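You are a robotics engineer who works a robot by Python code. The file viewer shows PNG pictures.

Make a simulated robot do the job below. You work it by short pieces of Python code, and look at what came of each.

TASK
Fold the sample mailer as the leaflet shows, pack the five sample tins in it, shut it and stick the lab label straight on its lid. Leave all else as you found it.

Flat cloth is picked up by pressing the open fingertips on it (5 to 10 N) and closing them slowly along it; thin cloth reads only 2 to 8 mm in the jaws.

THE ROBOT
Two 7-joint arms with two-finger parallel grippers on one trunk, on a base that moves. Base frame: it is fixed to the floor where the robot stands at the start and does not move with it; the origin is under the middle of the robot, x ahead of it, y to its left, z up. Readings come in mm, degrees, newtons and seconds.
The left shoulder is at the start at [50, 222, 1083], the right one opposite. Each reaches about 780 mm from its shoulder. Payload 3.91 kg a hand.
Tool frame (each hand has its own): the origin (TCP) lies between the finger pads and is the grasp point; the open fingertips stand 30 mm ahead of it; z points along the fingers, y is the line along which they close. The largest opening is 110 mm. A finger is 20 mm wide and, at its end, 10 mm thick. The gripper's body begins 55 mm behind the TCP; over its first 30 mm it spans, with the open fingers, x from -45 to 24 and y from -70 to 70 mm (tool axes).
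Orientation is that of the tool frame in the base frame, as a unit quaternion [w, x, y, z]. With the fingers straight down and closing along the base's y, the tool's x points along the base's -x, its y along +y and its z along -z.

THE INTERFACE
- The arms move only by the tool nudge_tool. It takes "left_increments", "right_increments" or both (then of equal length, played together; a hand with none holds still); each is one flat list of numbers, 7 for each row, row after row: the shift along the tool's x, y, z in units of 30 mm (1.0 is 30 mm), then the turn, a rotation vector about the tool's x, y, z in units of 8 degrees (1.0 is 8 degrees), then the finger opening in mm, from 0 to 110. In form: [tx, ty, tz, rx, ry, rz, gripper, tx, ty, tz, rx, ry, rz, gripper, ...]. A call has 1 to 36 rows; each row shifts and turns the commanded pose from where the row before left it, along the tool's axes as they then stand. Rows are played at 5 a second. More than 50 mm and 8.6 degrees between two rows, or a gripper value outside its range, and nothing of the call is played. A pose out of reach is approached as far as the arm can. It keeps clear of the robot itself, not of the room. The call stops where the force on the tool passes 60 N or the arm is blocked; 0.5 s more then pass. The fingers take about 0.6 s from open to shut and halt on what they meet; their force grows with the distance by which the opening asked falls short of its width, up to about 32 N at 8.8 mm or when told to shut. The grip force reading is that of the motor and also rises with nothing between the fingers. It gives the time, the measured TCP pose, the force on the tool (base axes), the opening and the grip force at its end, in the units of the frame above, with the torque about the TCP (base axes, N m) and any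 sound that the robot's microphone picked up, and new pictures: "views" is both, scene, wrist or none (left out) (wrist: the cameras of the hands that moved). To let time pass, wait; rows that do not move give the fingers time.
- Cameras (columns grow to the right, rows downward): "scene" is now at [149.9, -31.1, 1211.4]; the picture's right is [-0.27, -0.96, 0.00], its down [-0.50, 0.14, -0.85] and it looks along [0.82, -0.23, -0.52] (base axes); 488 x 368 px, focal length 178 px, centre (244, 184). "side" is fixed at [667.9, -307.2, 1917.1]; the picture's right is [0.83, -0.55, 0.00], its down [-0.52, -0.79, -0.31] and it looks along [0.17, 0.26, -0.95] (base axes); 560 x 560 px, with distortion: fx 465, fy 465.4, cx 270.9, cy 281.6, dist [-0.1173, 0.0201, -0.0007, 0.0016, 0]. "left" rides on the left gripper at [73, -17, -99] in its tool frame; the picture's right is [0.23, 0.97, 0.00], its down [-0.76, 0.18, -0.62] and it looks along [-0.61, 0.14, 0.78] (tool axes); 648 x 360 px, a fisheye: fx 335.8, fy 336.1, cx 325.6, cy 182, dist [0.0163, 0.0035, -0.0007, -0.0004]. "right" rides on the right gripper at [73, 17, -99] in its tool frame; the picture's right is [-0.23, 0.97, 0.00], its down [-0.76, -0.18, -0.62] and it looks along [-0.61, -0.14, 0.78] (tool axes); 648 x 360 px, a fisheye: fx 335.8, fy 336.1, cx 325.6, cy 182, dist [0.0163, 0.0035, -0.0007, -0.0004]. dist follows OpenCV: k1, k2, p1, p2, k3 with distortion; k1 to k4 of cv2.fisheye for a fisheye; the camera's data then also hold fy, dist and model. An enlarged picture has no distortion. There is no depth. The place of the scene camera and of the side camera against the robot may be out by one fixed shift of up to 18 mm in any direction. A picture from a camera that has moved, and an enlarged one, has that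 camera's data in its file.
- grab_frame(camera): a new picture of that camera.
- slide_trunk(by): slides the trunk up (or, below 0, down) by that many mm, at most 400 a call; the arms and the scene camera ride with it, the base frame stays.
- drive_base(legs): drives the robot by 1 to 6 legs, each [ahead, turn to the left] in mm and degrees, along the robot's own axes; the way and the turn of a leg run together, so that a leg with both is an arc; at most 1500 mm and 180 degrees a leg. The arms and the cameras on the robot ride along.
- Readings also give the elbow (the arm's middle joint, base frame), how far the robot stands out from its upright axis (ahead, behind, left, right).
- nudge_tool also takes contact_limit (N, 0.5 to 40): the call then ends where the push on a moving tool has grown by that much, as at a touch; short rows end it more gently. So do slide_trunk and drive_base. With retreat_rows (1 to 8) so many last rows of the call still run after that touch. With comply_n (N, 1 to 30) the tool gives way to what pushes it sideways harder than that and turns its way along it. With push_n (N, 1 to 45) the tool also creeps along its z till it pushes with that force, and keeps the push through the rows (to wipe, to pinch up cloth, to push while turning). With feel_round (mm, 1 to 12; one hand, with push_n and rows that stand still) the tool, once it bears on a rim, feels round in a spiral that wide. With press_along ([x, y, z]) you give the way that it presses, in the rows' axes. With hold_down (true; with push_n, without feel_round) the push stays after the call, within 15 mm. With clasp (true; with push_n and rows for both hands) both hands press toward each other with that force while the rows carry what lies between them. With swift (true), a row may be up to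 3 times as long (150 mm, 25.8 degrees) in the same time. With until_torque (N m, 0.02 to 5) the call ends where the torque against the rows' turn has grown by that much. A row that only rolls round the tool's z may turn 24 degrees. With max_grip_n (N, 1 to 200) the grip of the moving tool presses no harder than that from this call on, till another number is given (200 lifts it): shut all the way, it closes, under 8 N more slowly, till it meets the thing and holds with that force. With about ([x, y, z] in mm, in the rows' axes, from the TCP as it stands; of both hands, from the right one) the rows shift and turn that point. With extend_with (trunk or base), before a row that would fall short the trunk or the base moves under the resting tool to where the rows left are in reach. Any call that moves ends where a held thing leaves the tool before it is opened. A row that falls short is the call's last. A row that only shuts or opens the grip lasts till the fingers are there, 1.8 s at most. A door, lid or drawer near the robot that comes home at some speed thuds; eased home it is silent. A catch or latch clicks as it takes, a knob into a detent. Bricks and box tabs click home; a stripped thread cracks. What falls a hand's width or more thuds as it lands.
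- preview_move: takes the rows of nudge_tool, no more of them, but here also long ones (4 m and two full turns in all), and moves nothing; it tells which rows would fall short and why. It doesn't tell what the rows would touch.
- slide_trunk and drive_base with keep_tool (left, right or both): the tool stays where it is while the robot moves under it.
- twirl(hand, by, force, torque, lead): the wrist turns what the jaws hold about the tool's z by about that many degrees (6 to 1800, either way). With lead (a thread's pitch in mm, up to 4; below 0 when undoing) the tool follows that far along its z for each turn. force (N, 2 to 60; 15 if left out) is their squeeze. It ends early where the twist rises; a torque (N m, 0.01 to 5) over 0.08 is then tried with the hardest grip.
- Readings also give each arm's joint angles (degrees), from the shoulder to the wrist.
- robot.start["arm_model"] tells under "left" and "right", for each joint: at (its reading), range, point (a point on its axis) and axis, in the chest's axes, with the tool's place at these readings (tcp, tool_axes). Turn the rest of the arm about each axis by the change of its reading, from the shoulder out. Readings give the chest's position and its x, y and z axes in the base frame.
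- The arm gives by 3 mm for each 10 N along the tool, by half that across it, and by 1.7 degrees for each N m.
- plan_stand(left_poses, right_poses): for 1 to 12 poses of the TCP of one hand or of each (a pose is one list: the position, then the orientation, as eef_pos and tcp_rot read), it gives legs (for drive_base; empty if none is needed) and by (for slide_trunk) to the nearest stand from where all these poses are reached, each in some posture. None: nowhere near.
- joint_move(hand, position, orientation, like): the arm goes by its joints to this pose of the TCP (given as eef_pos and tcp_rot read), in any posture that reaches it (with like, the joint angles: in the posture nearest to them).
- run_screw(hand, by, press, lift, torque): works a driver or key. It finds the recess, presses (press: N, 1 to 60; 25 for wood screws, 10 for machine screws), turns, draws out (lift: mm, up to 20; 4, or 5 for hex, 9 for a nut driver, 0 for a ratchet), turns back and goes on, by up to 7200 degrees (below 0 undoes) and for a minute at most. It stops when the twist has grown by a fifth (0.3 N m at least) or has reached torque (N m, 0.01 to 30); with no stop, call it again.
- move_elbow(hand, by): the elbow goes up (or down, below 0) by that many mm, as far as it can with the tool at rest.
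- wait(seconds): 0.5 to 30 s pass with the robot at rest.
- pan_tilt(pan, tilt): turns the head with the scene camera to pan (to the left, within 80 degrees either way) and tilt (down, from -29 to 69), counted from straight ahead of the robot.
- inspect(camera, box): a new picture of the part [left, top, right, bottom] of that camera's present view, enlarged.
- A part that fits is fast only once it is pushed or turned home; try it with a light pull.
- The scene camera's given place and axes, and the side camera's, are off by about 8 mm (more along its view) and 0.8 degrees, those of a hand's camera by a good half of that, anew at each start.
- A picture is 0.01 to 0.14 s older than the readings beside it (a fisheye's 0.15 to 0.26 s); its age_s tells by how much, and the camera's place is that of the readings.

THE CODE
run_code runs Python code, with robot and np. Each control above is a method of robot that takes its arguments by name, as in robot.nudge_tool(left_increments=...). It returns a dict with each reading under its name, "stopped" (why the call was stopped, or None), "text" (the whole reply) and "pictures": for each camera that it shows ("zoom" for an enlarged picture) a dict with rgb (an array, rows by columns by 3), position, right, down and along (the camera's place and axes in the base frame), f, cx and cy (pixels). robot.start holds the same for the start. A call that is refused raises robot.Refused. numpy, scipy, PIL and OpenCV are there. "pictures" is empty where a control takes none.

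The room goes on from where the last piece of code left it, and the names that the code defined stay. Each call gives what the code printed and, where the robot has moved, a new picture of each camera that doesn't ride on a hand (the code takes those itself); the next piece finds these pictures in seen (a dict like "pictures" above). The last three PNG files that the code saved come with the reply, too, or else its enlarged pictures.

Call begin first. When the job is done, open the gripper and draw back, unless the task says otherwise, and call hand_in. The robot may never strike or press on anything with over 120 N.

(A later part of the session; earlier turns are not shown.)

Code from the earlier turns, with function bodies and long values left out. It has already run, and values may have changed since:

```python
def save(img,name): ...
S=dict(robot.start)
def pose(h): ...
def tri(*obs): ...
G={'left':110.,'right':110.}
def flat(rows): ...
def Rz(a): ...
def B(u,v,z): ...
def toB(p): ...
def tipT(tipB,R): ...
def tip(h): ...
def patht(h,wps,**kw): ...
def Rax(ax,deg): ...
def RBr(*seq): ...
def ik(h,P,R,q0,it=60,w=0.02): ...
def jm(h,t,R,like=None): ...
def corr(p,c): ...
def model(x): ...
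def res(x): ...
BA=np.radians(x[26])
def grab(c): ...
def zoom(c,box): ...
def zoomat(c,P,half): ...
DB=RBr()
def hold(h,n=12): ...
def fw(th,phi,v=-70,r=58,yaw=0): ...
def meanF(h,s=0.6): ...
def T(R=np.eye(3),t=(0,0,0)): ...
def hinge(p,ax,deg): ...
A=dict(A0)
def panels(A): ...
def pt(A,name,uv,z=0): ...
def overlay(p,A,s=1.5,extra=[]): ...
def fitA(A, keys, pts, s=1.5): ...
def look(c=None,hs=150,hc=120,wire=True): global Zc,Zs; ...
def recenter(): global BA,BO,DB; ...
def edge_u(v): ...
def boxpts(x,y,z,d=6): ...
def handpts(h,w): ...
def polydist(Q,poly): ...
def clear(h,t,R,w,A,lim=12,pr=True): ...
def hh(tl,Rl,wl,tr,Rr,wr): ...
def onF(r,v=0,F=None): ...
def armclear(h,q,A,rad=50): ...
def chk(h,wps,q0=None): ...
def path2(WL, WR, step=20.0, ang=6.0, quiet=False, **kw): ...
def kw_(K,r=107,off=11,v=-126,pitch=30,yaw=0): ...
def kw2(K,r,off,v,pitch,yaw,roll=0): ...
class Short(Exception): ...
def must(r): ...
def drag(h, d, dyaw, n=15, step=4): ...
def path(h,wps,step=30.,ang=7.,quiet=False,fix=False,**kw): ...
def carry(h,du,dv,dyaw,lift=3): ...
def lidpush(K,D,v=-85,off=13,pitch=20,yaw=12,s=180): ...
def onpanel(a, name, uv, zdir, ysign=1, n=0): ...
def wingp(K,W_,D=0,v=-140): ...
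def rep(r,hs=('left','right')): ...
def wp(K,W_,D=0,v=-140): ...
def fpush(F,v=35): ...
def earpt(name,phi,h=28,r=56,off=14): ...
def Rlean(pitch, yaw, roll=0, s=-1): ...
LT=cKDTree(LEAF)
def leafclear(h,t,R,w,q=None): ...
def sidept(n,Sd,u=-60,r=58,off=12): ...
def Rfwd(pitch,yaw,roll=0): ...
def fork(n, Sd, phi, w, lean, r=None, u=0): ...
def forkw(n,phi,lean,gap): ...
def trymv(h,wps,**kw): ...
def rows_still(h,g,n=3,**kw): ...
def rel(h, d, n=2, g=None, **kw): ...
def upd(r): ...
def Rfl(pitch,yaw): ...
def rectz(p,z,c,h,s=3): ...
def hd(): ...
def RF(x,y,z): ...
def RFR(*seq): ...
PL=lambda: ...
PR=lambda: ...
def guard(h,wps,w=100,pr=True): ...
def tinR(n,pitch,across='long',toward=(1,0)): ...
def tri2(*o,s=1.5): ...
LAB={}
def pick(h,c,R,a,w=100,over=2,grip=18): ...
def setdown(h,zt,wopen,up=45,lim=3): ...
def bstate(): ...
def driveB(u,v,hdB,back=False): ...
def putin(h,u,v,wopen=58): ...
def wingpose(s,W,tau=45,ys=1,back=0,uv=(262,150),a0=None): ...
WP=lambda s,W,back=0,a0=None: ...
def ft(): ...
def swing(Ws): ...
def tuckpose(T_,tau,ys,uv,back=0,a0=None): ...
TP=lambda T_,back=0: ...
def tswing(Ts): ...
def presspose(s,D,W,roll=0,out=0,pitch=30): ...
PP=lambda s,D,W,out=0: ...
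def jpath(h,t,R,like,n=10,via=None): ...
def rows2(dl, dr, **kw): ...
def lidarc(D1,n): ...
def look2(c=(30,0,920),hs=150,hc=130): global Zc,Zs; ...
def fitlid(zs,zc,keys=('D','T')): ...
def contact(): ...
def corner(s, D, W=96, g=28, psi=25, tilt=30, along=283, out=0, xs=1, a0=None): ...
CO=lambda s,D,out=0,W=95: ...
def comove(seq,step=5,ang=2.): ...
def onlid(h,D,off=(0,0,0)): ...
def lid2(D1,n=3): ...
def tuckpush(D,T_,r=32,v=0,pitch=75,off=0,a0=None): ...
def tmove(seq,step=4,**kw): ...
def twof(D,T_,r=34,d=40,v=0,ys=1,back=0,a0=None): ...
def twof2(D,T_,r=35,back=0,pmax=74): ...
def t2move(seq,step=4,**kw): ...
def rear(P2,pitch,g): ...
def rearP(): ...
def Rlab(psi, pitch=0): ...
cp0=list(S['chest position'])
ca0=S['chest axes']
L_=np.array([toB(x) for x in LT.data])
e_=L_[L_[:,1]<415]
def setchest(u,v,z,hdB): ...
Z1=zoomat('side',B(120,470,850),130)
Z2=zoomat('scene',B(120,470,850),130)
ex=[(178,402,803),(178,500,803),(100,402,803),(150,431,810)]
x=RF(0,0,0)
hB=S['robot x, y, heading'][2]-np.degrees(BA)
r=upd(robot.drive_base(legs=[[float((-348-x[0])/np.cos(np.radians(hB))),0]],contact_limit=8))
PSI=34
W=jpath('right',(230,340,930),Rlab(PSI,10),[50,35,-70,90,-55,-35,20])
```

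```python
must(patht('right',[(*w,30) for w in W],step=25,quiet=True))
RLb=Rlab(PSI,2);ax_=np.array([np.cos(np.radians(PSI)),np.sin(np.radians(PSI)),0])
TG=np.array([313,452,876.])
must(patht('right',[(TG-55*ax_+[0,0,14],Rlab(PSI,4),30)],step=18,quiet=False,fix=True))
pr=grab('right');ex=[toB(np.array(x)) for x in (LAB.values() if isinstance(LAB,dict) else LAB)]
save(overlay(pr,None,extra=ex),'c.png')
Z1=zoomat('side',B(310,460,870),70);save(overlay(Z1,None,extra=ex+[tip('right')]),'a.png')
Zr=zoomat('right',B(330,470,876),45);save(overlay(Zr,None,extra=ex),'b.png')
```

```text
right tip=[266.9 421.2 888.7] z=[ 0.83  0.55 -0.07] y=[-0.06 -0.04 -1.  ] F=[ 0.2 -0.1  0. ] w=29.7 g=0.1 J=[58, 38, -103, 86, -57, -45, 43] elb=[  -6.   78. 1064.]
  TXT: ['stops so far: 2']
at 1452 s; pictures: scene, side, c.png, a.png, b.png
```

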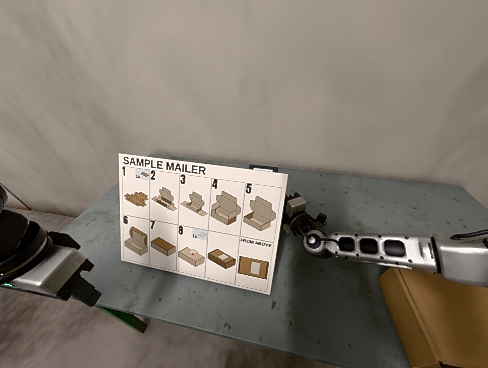

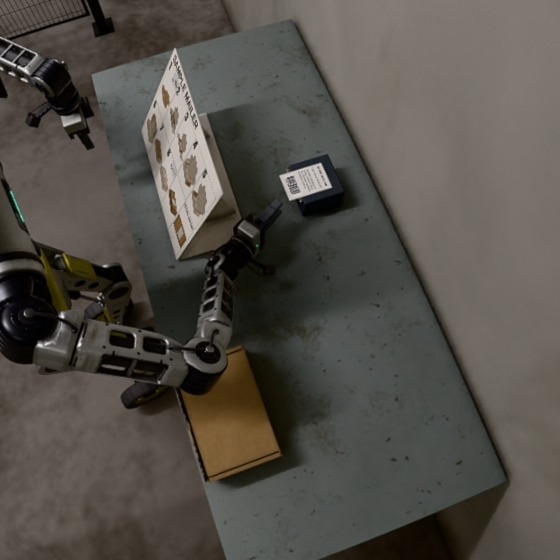

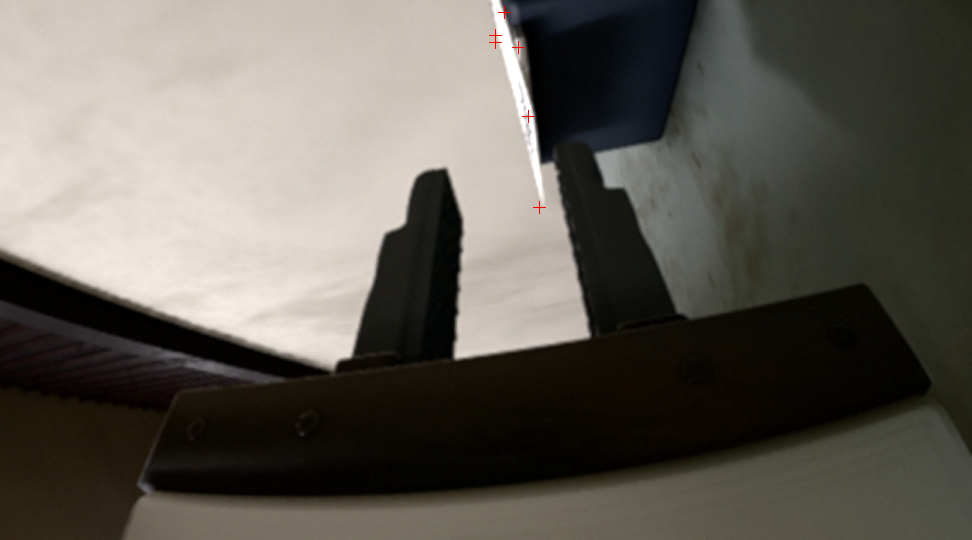

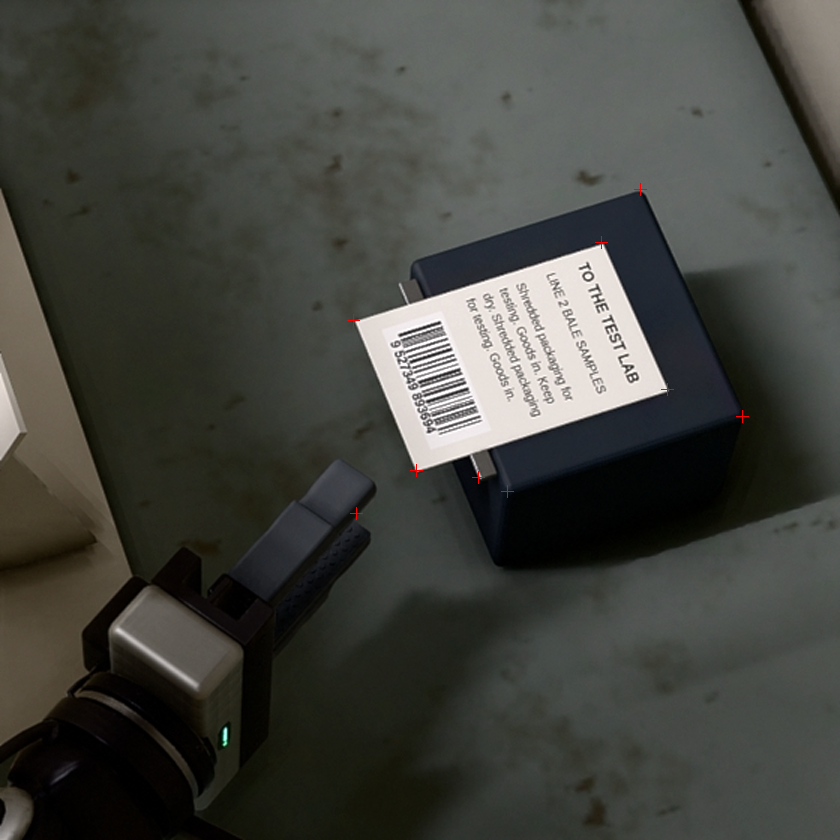

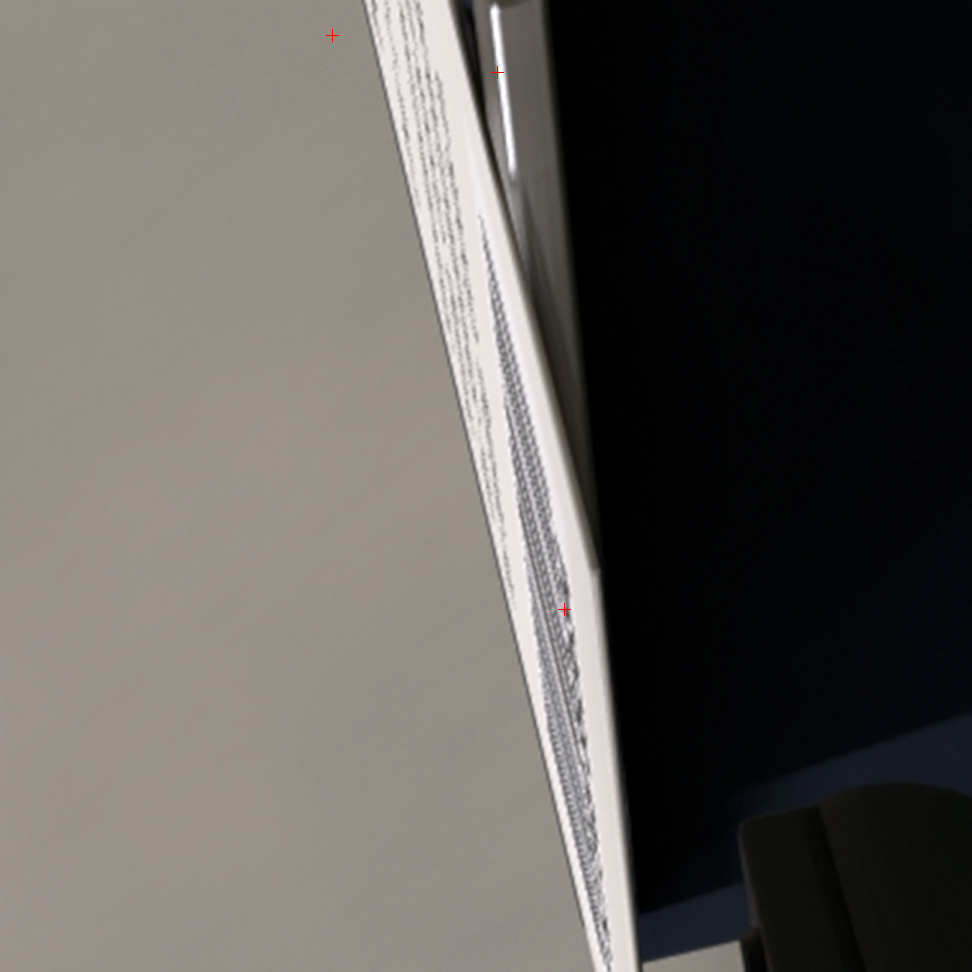

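```python
f15=lambda x,y:np.array([(x+.5)/1.5-.5,(y+.5)/1.5-.5])
for a_,b_ in(((Z1,f15(416,470)),(Zr,f15(599,571))),((Z1,f15(356,321)),(pr,f15(543,208))),((Z1,f15(481,478)),(Zr,f15(497,6)))):
    X,e=tri(a_,b_);print(np.round(toB(X),1),e)
TG=np.array([313.5,453,874.])
must(patht('right',[(TG-45*ax_,Rlab(PSI,2),30)],step=6,quiet=True,fix=True,contact_limit=3))
must(patht('right',[(TG-12*ax_,Rlab(PSI,2),30)],step=4,quiet=True,contact_limit=3))
must(patht('right',[(TG,Rlab(PSI,2),30)],step=3,quiet=False,contact_limit=2.5))
pr=grab('right');save(overlay(pr,None,extra=[tip('right')]),'c.png')
Z1=zoomat('side',B(310,460,870),70);save(overlay(Z1,None,extra=[tip('right')]),'a.png')
Zr=zoomat('right',B(310,452,875),30);save(overlay(Zr,None,extra=[tip('right')]),'b.png')
```

```text
[301.1 439.7 873. ] [0.8, 0.8]
[298.4 516.6 874.1] [1.0, 1.0]
[326.3 427.5 872.2] [1.0, 1.0]
 right tip=[312.3 453.3 873.7] z=[ 0.83  0.56 -0.03] y=[-0.02 -0.03 -1.  ] F=[ 0.4  0.1 -0.6] w=29.7 g=0.1 J=[57, 26, -101, 67, -65, -41, 53] elb=[   2.  132. 1046.]
  TXT: ['stops so far: 2']
at 1457 s; pictures: scene, side, c.png, a.png, b.png
```

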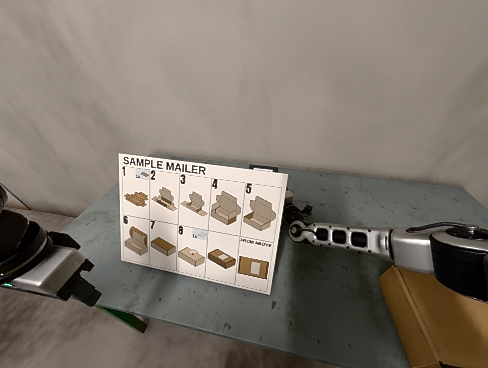

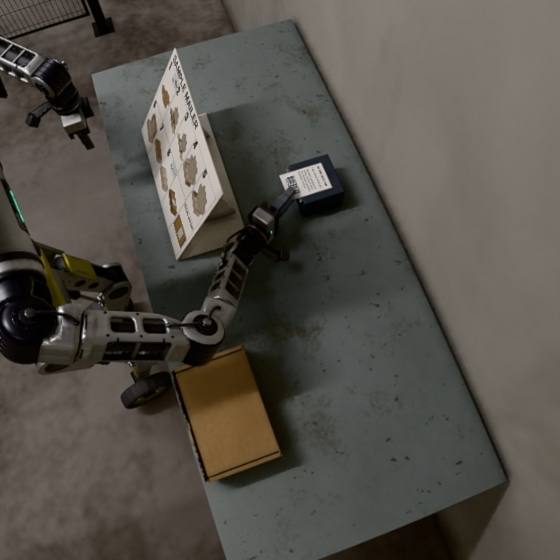

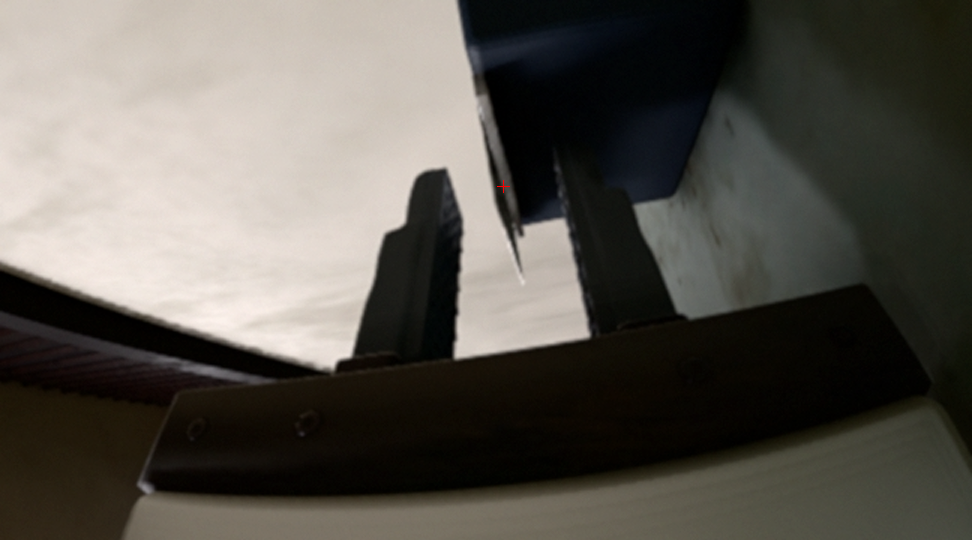

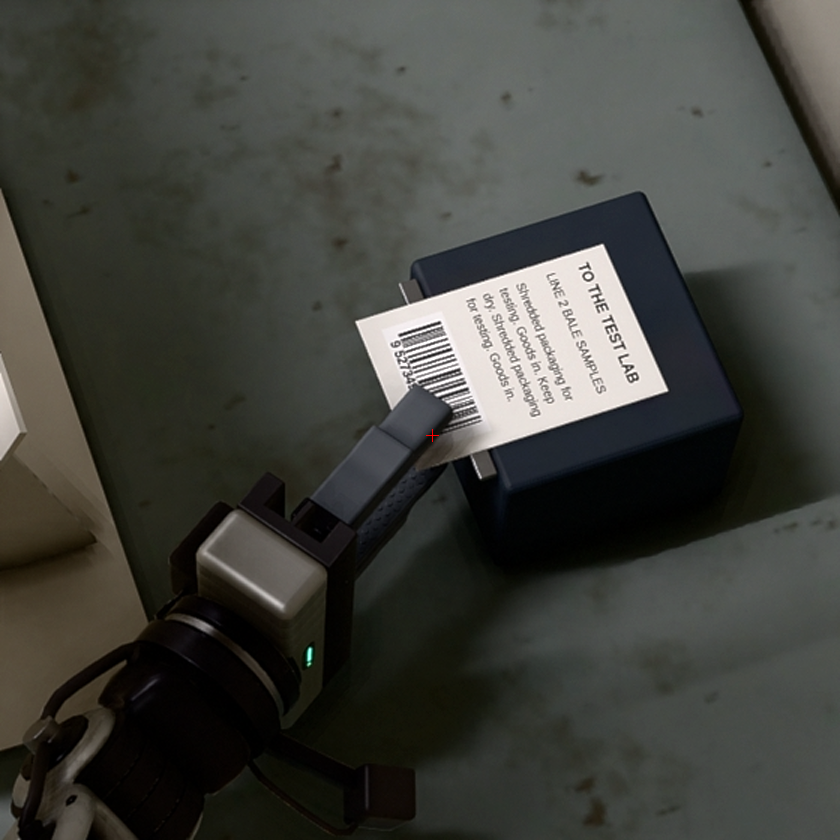

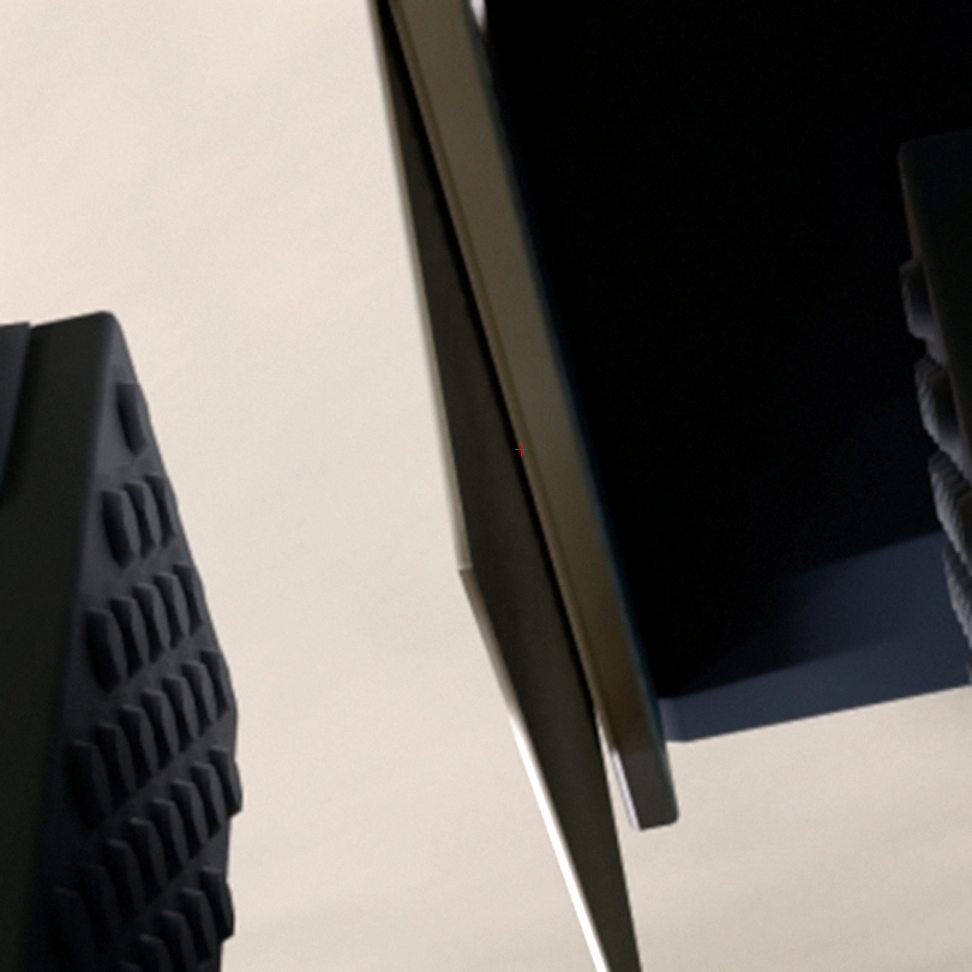

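```python
rel('right',(3.3,2.2,0.8),3);ft()
G['right']=0
r=upd(robot.nudge_tool(right_increments=flat([[0,0,0,0,0,0,g] for g in(22,16,10,5,0,0,0,0)]),max_grip_n=30));rep(r,('right',));ft()
T_grip=(tip('right'),pose('right')[1])
r=rel('right',(-6,0,0.5),6,contact_limit=10);rep(r,('right',));ft()
Z1=zoomat('side',B(330,470,870),80);save(overlay(Z1,None,extra=ex),'a.png')
Zr=zoomat('right',B(320,460,875),45);save(overlay(Zr,None),'b.png')
```

```text
left tip [-133.8  721.1  951.2] F [-0.3  0.2 -0.9] M [-0.01  0.01  0.04] w 39.6
   right tip [315.4 455.4 874.1] F [ 1.2 -0.2  0.2] M [ 0.04 -0.01 -0.02] w 29.7
 right tip=[316.2 454.6 876. ] z=[ 0.83  0.56 -0.03] y=[-0.02 -0.02 -1.  ] F=[ 0.8 -0.2  2.1] w=0.0 g=30.9 J=[58, 26, -103, 66, -64, -42, 55] elb=[   6.  134. 1050.]
  TXT: ['stops so far: 2']
   left tip [-134.   721.   951.2] F [-0.7 -1.  -0.2] M [ 0.03 -0.02  0.  ] w 39.6
   right tip [316.2 454.6 875.9] F [ 0.6 -0.9  2.8] M [ 0.17 -0.3   0.  ] w 0.0
 right tip=[316.3 454.8 875.8] z=[ 0.83  0.56 -0.02] y=[-0.02 -0.02 -1.  ] F=[0.1 0.2 0.8] w=0.0 g=31.3 J=[58, 26, -102, 66, -64, -42, 54] elb=[   6.  134. 1052.]
  STOP: stopped in row 6 (right hand): the force on the tool changed by as much as was asked; the commanded pose now lies on the row's lin
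  TXT: ['stops so far: 2']
   left tip [-133.6  721.   951.2] F [ 0.3 -0.2  0. ] M [ 0.01  0.02 -0.01] w 39.6
   right tip [316.2 454.8 875.6] F [ 0.  -0.5 -0.8] M [ 0.08 -0.1   0.01] w 0.0
at 1464 s; pictures: scene, side, a.png, b.png
```

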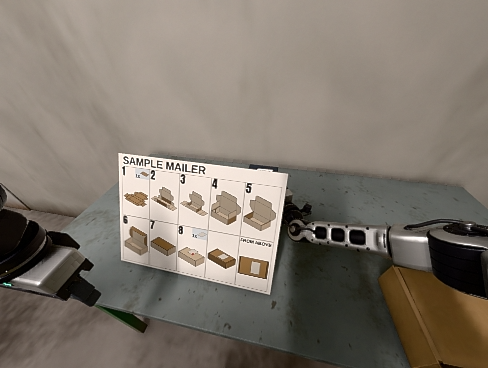

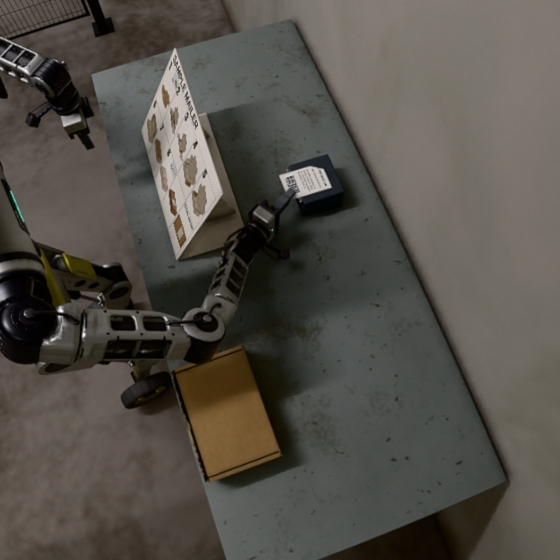

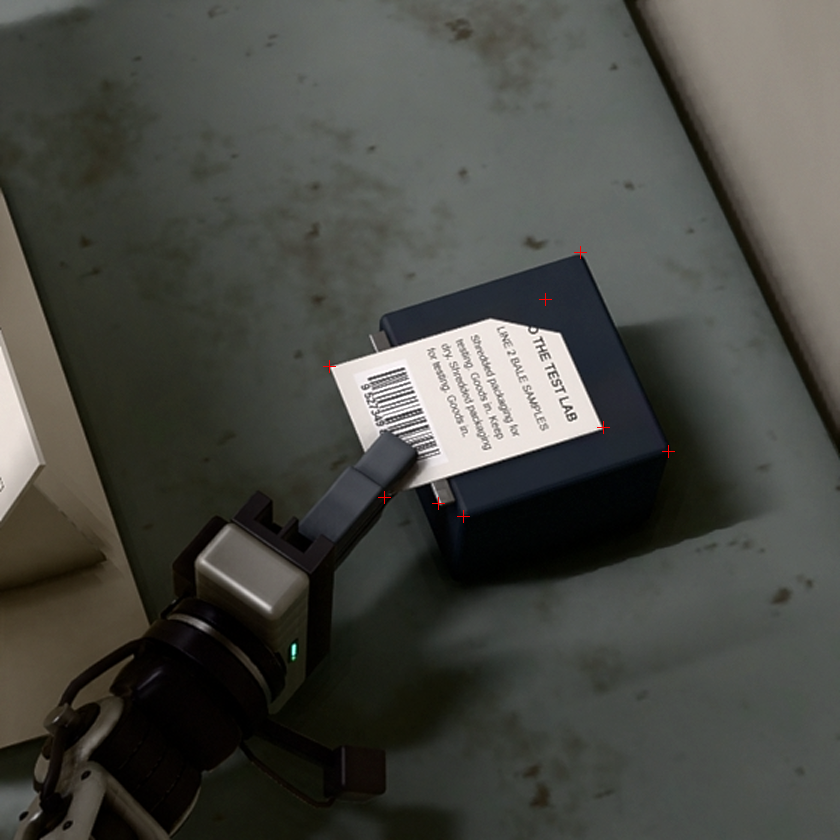

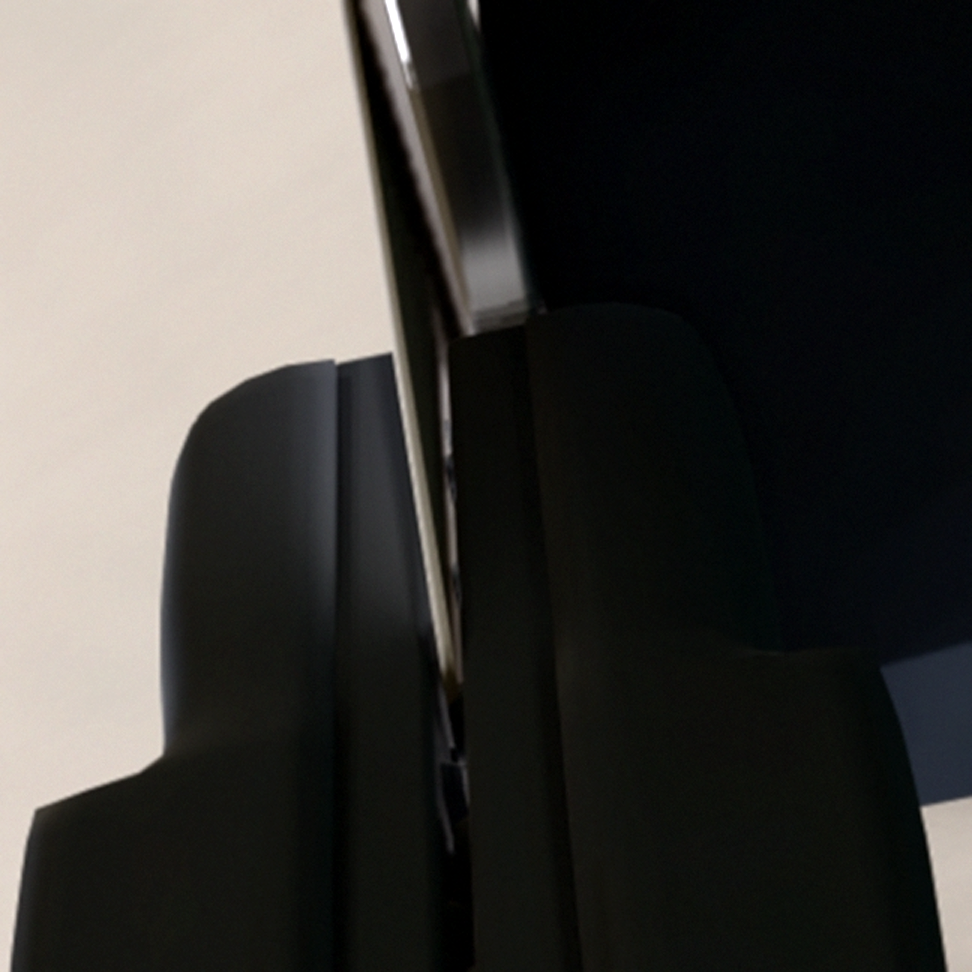

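```python
print(S['text'][:900])
r=rel('right',(-1,0,6),8,contact_limit=9);rep(r,('right',));ft()
Z1=zoomat('side',B(330,470,870),80);save(overlay(Z1,None,extra=ex),'a.png')
Zr=zoomat('right',B(335,460,875),60);save(overlay(Zr,None),'b.png')
```

```text
t: 0.0
left_eef_pos: [403.3, -17.2, 991.3]
left_tcp_rot: [-0.001, 0.0, 1.0, 0.001]
left_ft_force: [-1.0, 0.2, 0.3]
left_wrist_torque: [0.03, -0.01, -0.04]
left_width: 109.9
left_grip_force: 0.2
left_joint angles: [84.2, 6.8, -64.2, 91.4, 84.3, -115.2, 82.0]
left_elbow: [345.9, 239.5, 1062.2]
right_eef_pos: [352.0, -303.1, 949.9]
right_tcp_rot: [0.001, 0.0, 1.0, -0.001]
right_ft_force: [0.5, 0.7, -0.5]
right_wrist_torque: [0.04, 0.0, -0.03]
right_width: 110.0
right_grip_force: 0.1
right_joint angles: [-23.5, 122.6, 21.7, 122.1, 113.4, -70.5, 40.8]
right_elbow: [133.6, -467.3, 1227.4]
trunk travel left (down, up): [-325.0, 157.0]
robot x, y, heading: [-0.7, 0.1, -0.0]
stands out: [448.0, 293.0, 301.0, 544.0]
chest position: [-0.4, -0.7, 1082.9]
chest axes: [[1.0, 0.0, 0.0], [0.0, 1.0, 0.0], [0.0, 0.0, 1.0]]
head pan, tilt: [-15.8, 31.3]
 right tip=[315.4 455.4 880.8] z=[ 0.83  0.55 -0.03] y=[-0.02 -0.02 -1.  ] F=[0.  0.2 0.9] w=0.0 g=30.5 J=[59, 26, -102, 68, -63, -42, 52] elb=[   7.  132. 1050.]
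  TXT: ['stops so far: 2']
   left tip [-133.7  721.   951.1] F [ 0.5  0.2 -0.6] M [ 0.01 -0.02  0.03] w 39.6
   right tip [315.5 455.3 880.9] F [-0.4  0.3  0.6] M [ 0.01  0.02 -0.02] w 0.0
at 1467 s; pictures: scene, side, a.png, b.png
```

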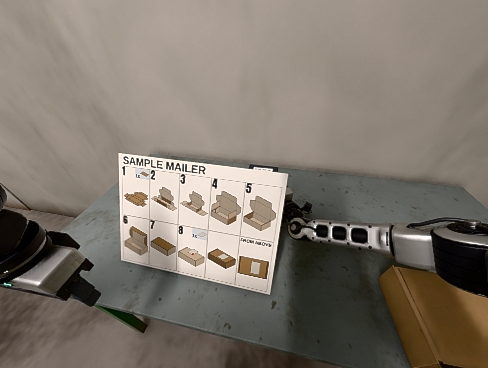

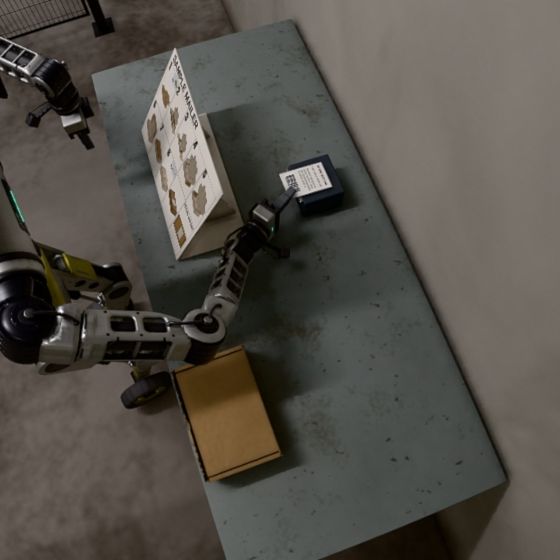

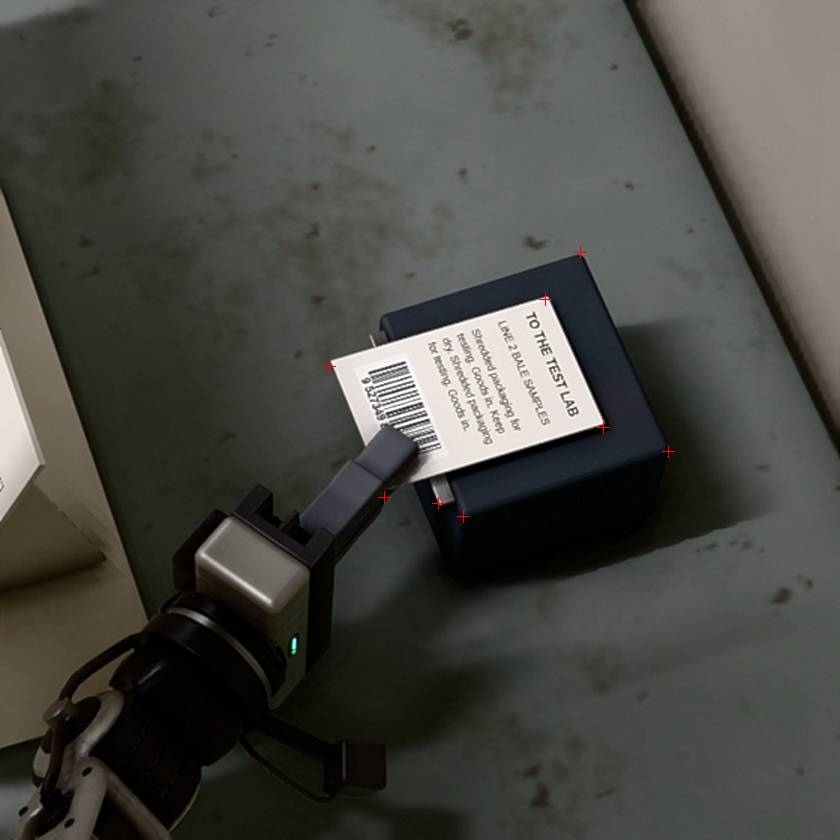

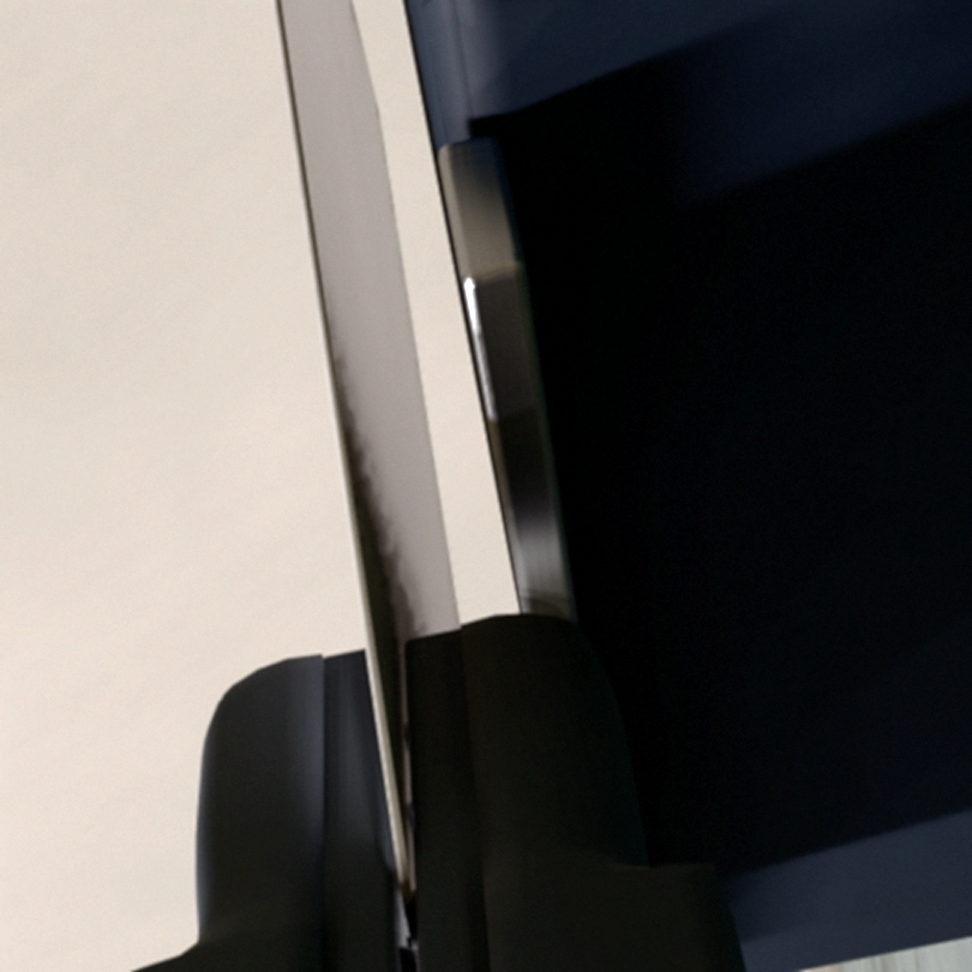

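```python
R=pose('right')[1];t=tip('right')
must(patht('right',[(t+[-8,-3,25],R,0),((250,370,925),R,0),((190,270,935),R,0)],step=14,quiet=False))
t=tip('right')
Z1=zoomat('side',B(*(t+[42,22,0])),60);Z2=zoomat('scene',B(*(t+[42,22,0])),70)
Tg,Rg_=T_grip
LABc=[np.array(x) for x in [(298.4,516.6,874.5),(300.5,439.7,874.5),(415,441,874.5),(413,518,874.5)]]
Rgb=Rz(BA).T@Rg_
LH=[Rgb.T@(c-Tg) for c in LABc]
for q in LH: q[1]=0
def labpts(t=None,R=None):
    t=tip('right') if t is None else t;R=pose('right')[1] if R is None else R
    return np.array([t+Rz(BA).T@R@q for q in LH])
save(overlay(Z1,None,extra=list(labpts())),'a.png');save(overlay(Z2,None,extra=list(labpts())),'b.png')
print(np.round(LH,1))
```

```text
right tip=[186.5 269.8 938.6] z=[ 0.83  0.55 -0.03] y=[-0.02 -0.02 -1.  ] F=[-0.5  0.6  0.3] w=0.0 g=30.5 J=[57, 70, -107, 112, -75, -48, 52] elb=[ -94.  -51. 1129.]
  TXT: ['stops so far: 2']
[[-61.4   0.   20. ]
 [  3.6   0.  -21.3]
 [ 66.5   0.   74.3]
 [  1.6   0.  115.7]]
at 1471 s; pictures: scene, side, a.png, b.png
```

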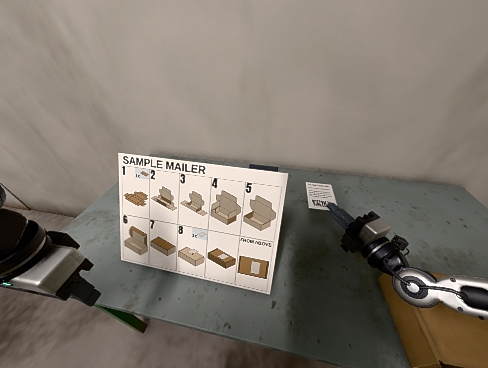

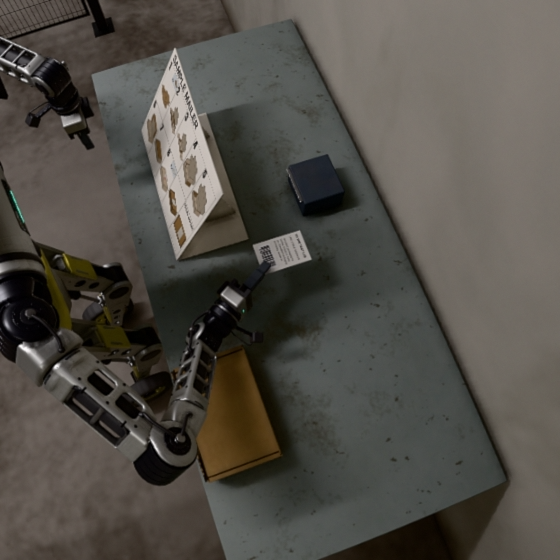

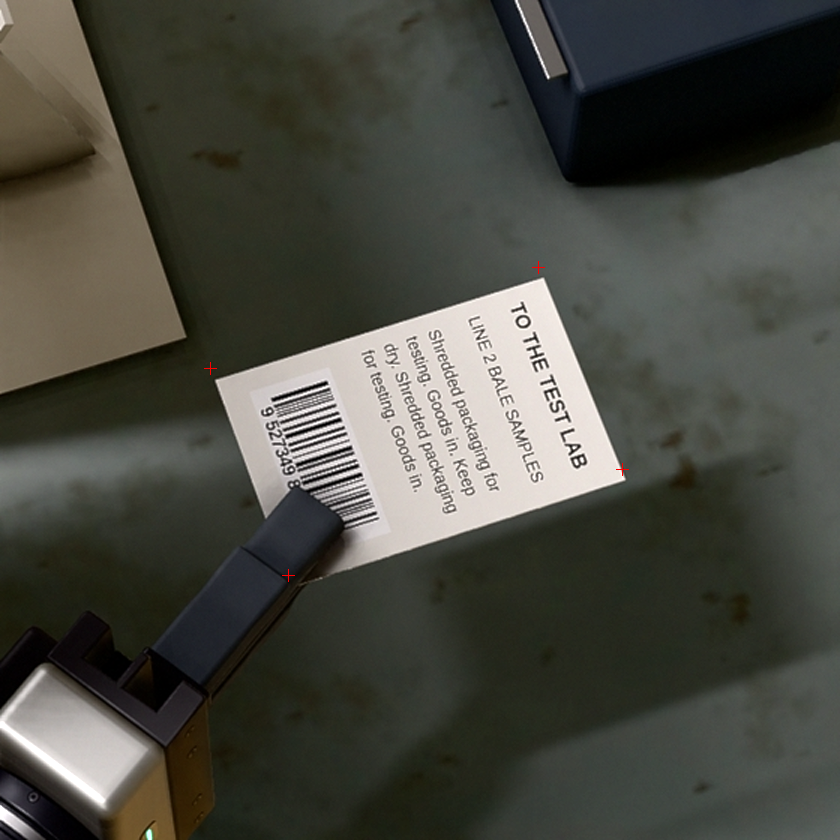

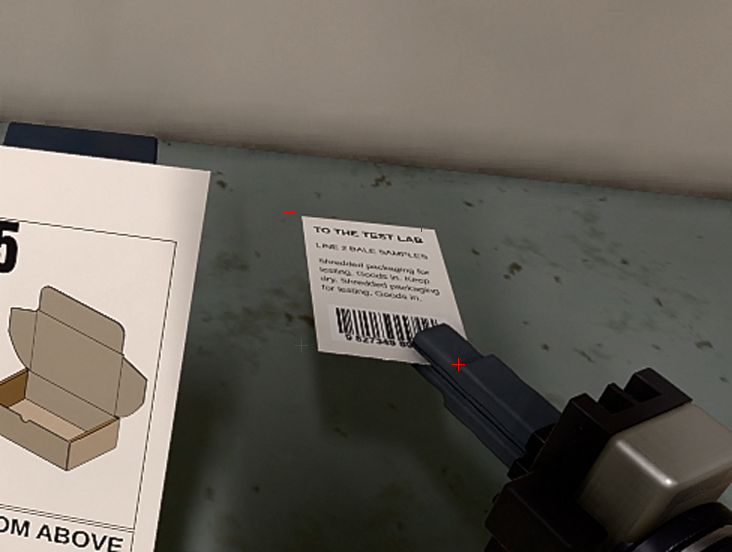

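```python
R=pose('right')[1]
must(patht('right',[((190,260,1000),R,0)],step=20,quiet=True))
r=upd(robot.drive_base(legs=[[-320,0]]));bstate()
LA=np.array(LH);cL=LA.mean(0);eU=((LA[2]+LA[3])-(LA[0]+LA[1]));eU/=np.linalg.norm(eU);eV=np.cross([0,-1,0],eU);print(eU,eV,cL)
def placepose(theta,lift=0,du=0,dv=0,dyaw=0,zl=877.5):
    # far edge of the label on the lid, near end raised by theta
    Q=Rz(np.radians(A['yaw']+dyaw))@Rax([0,1,0],theta)
    Rb=Q@np.array([eU,eV,np.cross(eU,eV)])
    far=np.array([A['du'],A['dv'],0])+Rz(np.radians(A['yaw']))@np.array([57.5+du,-20+dv,zl+lift])
    return far-Rb@((LA[2]+LA[3])/2),Rz(BA)@Rb
t,R=placepose(11);print(t,np.round(labpts(t,R),1));clear('right',t,R,2,A,lim=20)
cp0=list(S['chest position']);ca0=S['chest axes']
for u0,v0,cz in((-450,-10,1200),(-430,20,1230),(-470,20,1200)):
    setchest(u0,v0,cz,0)
    for l in(0,100):
        t,R=placepose(11,l);q,e,a,pts=ik('right',tipT(t,R),R,np.array(S['right_joint angles'],float));print(u0,v0,cz,np.round(q),round(e),np.round(toB(pts[3])))
    q,e,a,pts=ik('left',tipT((48,-20,880),RBr(('z',180))),RBr(('z',180)),np.array([66,15,-84,73,68,-83,-118.]));print('   left',np.round(q),round(e),np.round(toB(pts[3])))
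S['chest position']=cp0;S['chest axes']=ca0
for nm,Rl in(('180',RBr(('z',180))),('DB',DB)): print(nm,hh((48,-20,880),Rl,45,*placepose(11),2))
```

```text
axis B [-660.  332.] hd B 12.9 chest z 1196.8 [493.0, 293.0, 575.0, 574.0] None
[0.55 0.   0.84] [-0.84  0.    0.55] [ 2.59  0.   47.16]
[-39.77 -46.13 896.21] [[-57.9  15.7 899.5]
 [-55.  -61.2 899.2]
 [ 57.4 -58.7 877.4]
 [ 54.5  18.3 877.6]]
   clear right [-40. -46. 896.] [('fing', 'F', 12), ('fing', 'D', 8), ('fing', 'T', 13), ('body', 'F', 13), ('body', 'FR', 18)]
-450 -10 1200 [ 30.  47. -85. 119. -57. -41.  16.] 0 [-291. -438. 1013.]
-450 -10 1200 [ 42.  52. -85. 136. -33. -48.   0.] 0 [-266. -455. 1054.]
   left [  78.    5.  -91.   65.   80.  -83. -119.] 0 [-108.  220. 1139.]
-430 20 1230 [ 24.  52. -85. 117. -70. -40.  27.] 0 [-296. -423. 1048.]
-430 20 1230 [ 34.  59. -84. 136. -46. -44.   9.] 0 [-282. -446. 1089.]
   left [  74.    1.  -91.   64.   76.  -82. -116.] 0 [ -94.  227. 1147.]
-470 20 1200 [ 32.  52. -84. 118. -59. -37.  23.] 0 [-313. -424. 1032.]
-470 20 1200 [ 45.  58. -84. 134. -34. -41.   6.] 0 [-296. -445. 1078.]
   left [  78.   -4.  -89.   51.   79.  -83. -125.] 0 [-131.  203. 1136.]
180 68
DB 58
at 1474 s; pictures: scene, side
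```

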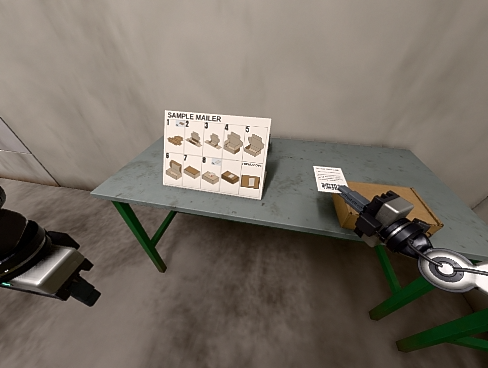

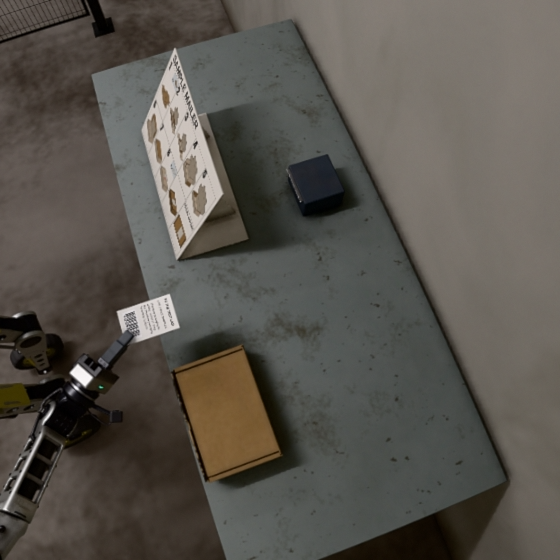

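```python
r=upd(robot.slide_trunk(by=28))
t,R=placepose(11,110);hB=S['robot x, y, heading'][2]-np.degrees(BA)
tc,Rc=RF(t[0]+445,t[1]-10,t[2]),Rz(np.radians(hB))@R
guard('right',[(tc,Rc)])
must(patht('right',[(tc,Rc,0)],step=20))
bstate()
driveB(-470,8,0)
x=RF(0,0,0)
r=upd(robot.drive_base(legs=[[float(-445-x[0]),0]]));bstate();rep(r,('left','right'))
```

```text
[-256.  367. 1006.] [  60   55 -108  136  -43  -54   17] e 0 elb [-356.  -65. 1127.]
   margins [107  70  39   8  99  61 128] min elbow z 1127 max elbow u -356 leaflet 265 forearm-lid 235
 right tip=[-254.4  368.6 1006. ] z=[ 0.67  0.73 -0.16] y=[-0.18 -0.05 -0.98] F=[-0.  -0.2  0.5] w=0.0 g=31.0 J=[59, 55, -106, 136, -42, -53, 16] elb=[-360.  -62. 1124.]
  TXT: ['stops so far: 2']
axis B [-664.  334.] hd B 12.5 chest z 1224.9 [411.0, 293.0, 575.0, 519.0] None
[158.9, -86.2, -15.1] None
axis B [-471.    8.] hd B -0.1 chest z 1223.0 [412.0, 293.0, 575.0, 519.0] None
axis B [-446.    9.] hd B 0.0 chest z 1224.5 [412.0, 293.0, 575.0, 519.0] None
 left tip=[-176.   278.4  979.6] z=[-0. -0. -1.] y=[ 0.16  0.99 -0.  ] F=[ 0.6 -0.2  0. ] w=39.6 g=0.1 J=[59, 80, -64, 142, 83, -91, 52] elb=[-334.  521. 1195.]
 right tip=[ -41.   -43.1 1006.7] z=[ 0.81  0.57 -0.16] y=[-0.19 -0.01 -0.98] F=[ 0.8  0.7 -1.1] w=0.0 g=30.9 J=[59, 55, -106, 136, -42, -53, 16] elb=[-238. -444. 1121.]
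  TXT: ['stops so far: 2']
at 1487 s; pictures: scene, side
```

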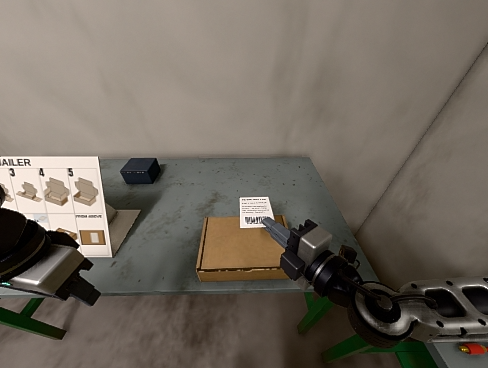

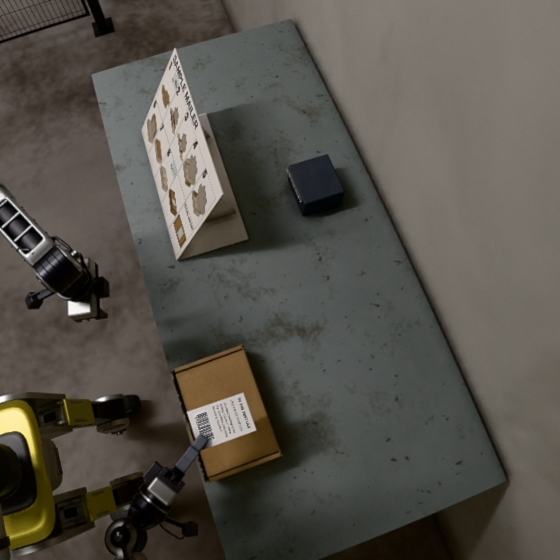

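```python
must(patht('right',[(*placepose(11,45),0)],step=15,quiet=True))
must(patht('right',[(*placepose(11,15),0)],step=6,quiet=False,fix=True,contact_limit=4))
Z1=zoomat('side',B(0,0,878),85);Z2=zoomat('scene',B(0,0,878),95)
lidc=[pt(A,'D',q,-1.5) for q in((318,115.5),(318,-115.5),(158,-115.5),(158,115.5))]
save(overlay(Z1,None,extra=list(labpts())+lidc),'a.png');save(overlay(Z2,None,extra=list(labpts())+lidc),'b.png')
```

```text
right tip=[-39.3 -47.2 912.1] z=[ 0.81  0.57 -0.16] y=[-0.19  0.   -0.98] F=[ 0.1 -0.2  0.2] w=0.0 g=30.8 J=[48, 50, -108, 119, -61, -51, 30] elb=[-249. -429. 1078.]
  TXT: ['stops so far: 2']
at 1491 s; pictures: scene, side, a.png, b.png
```

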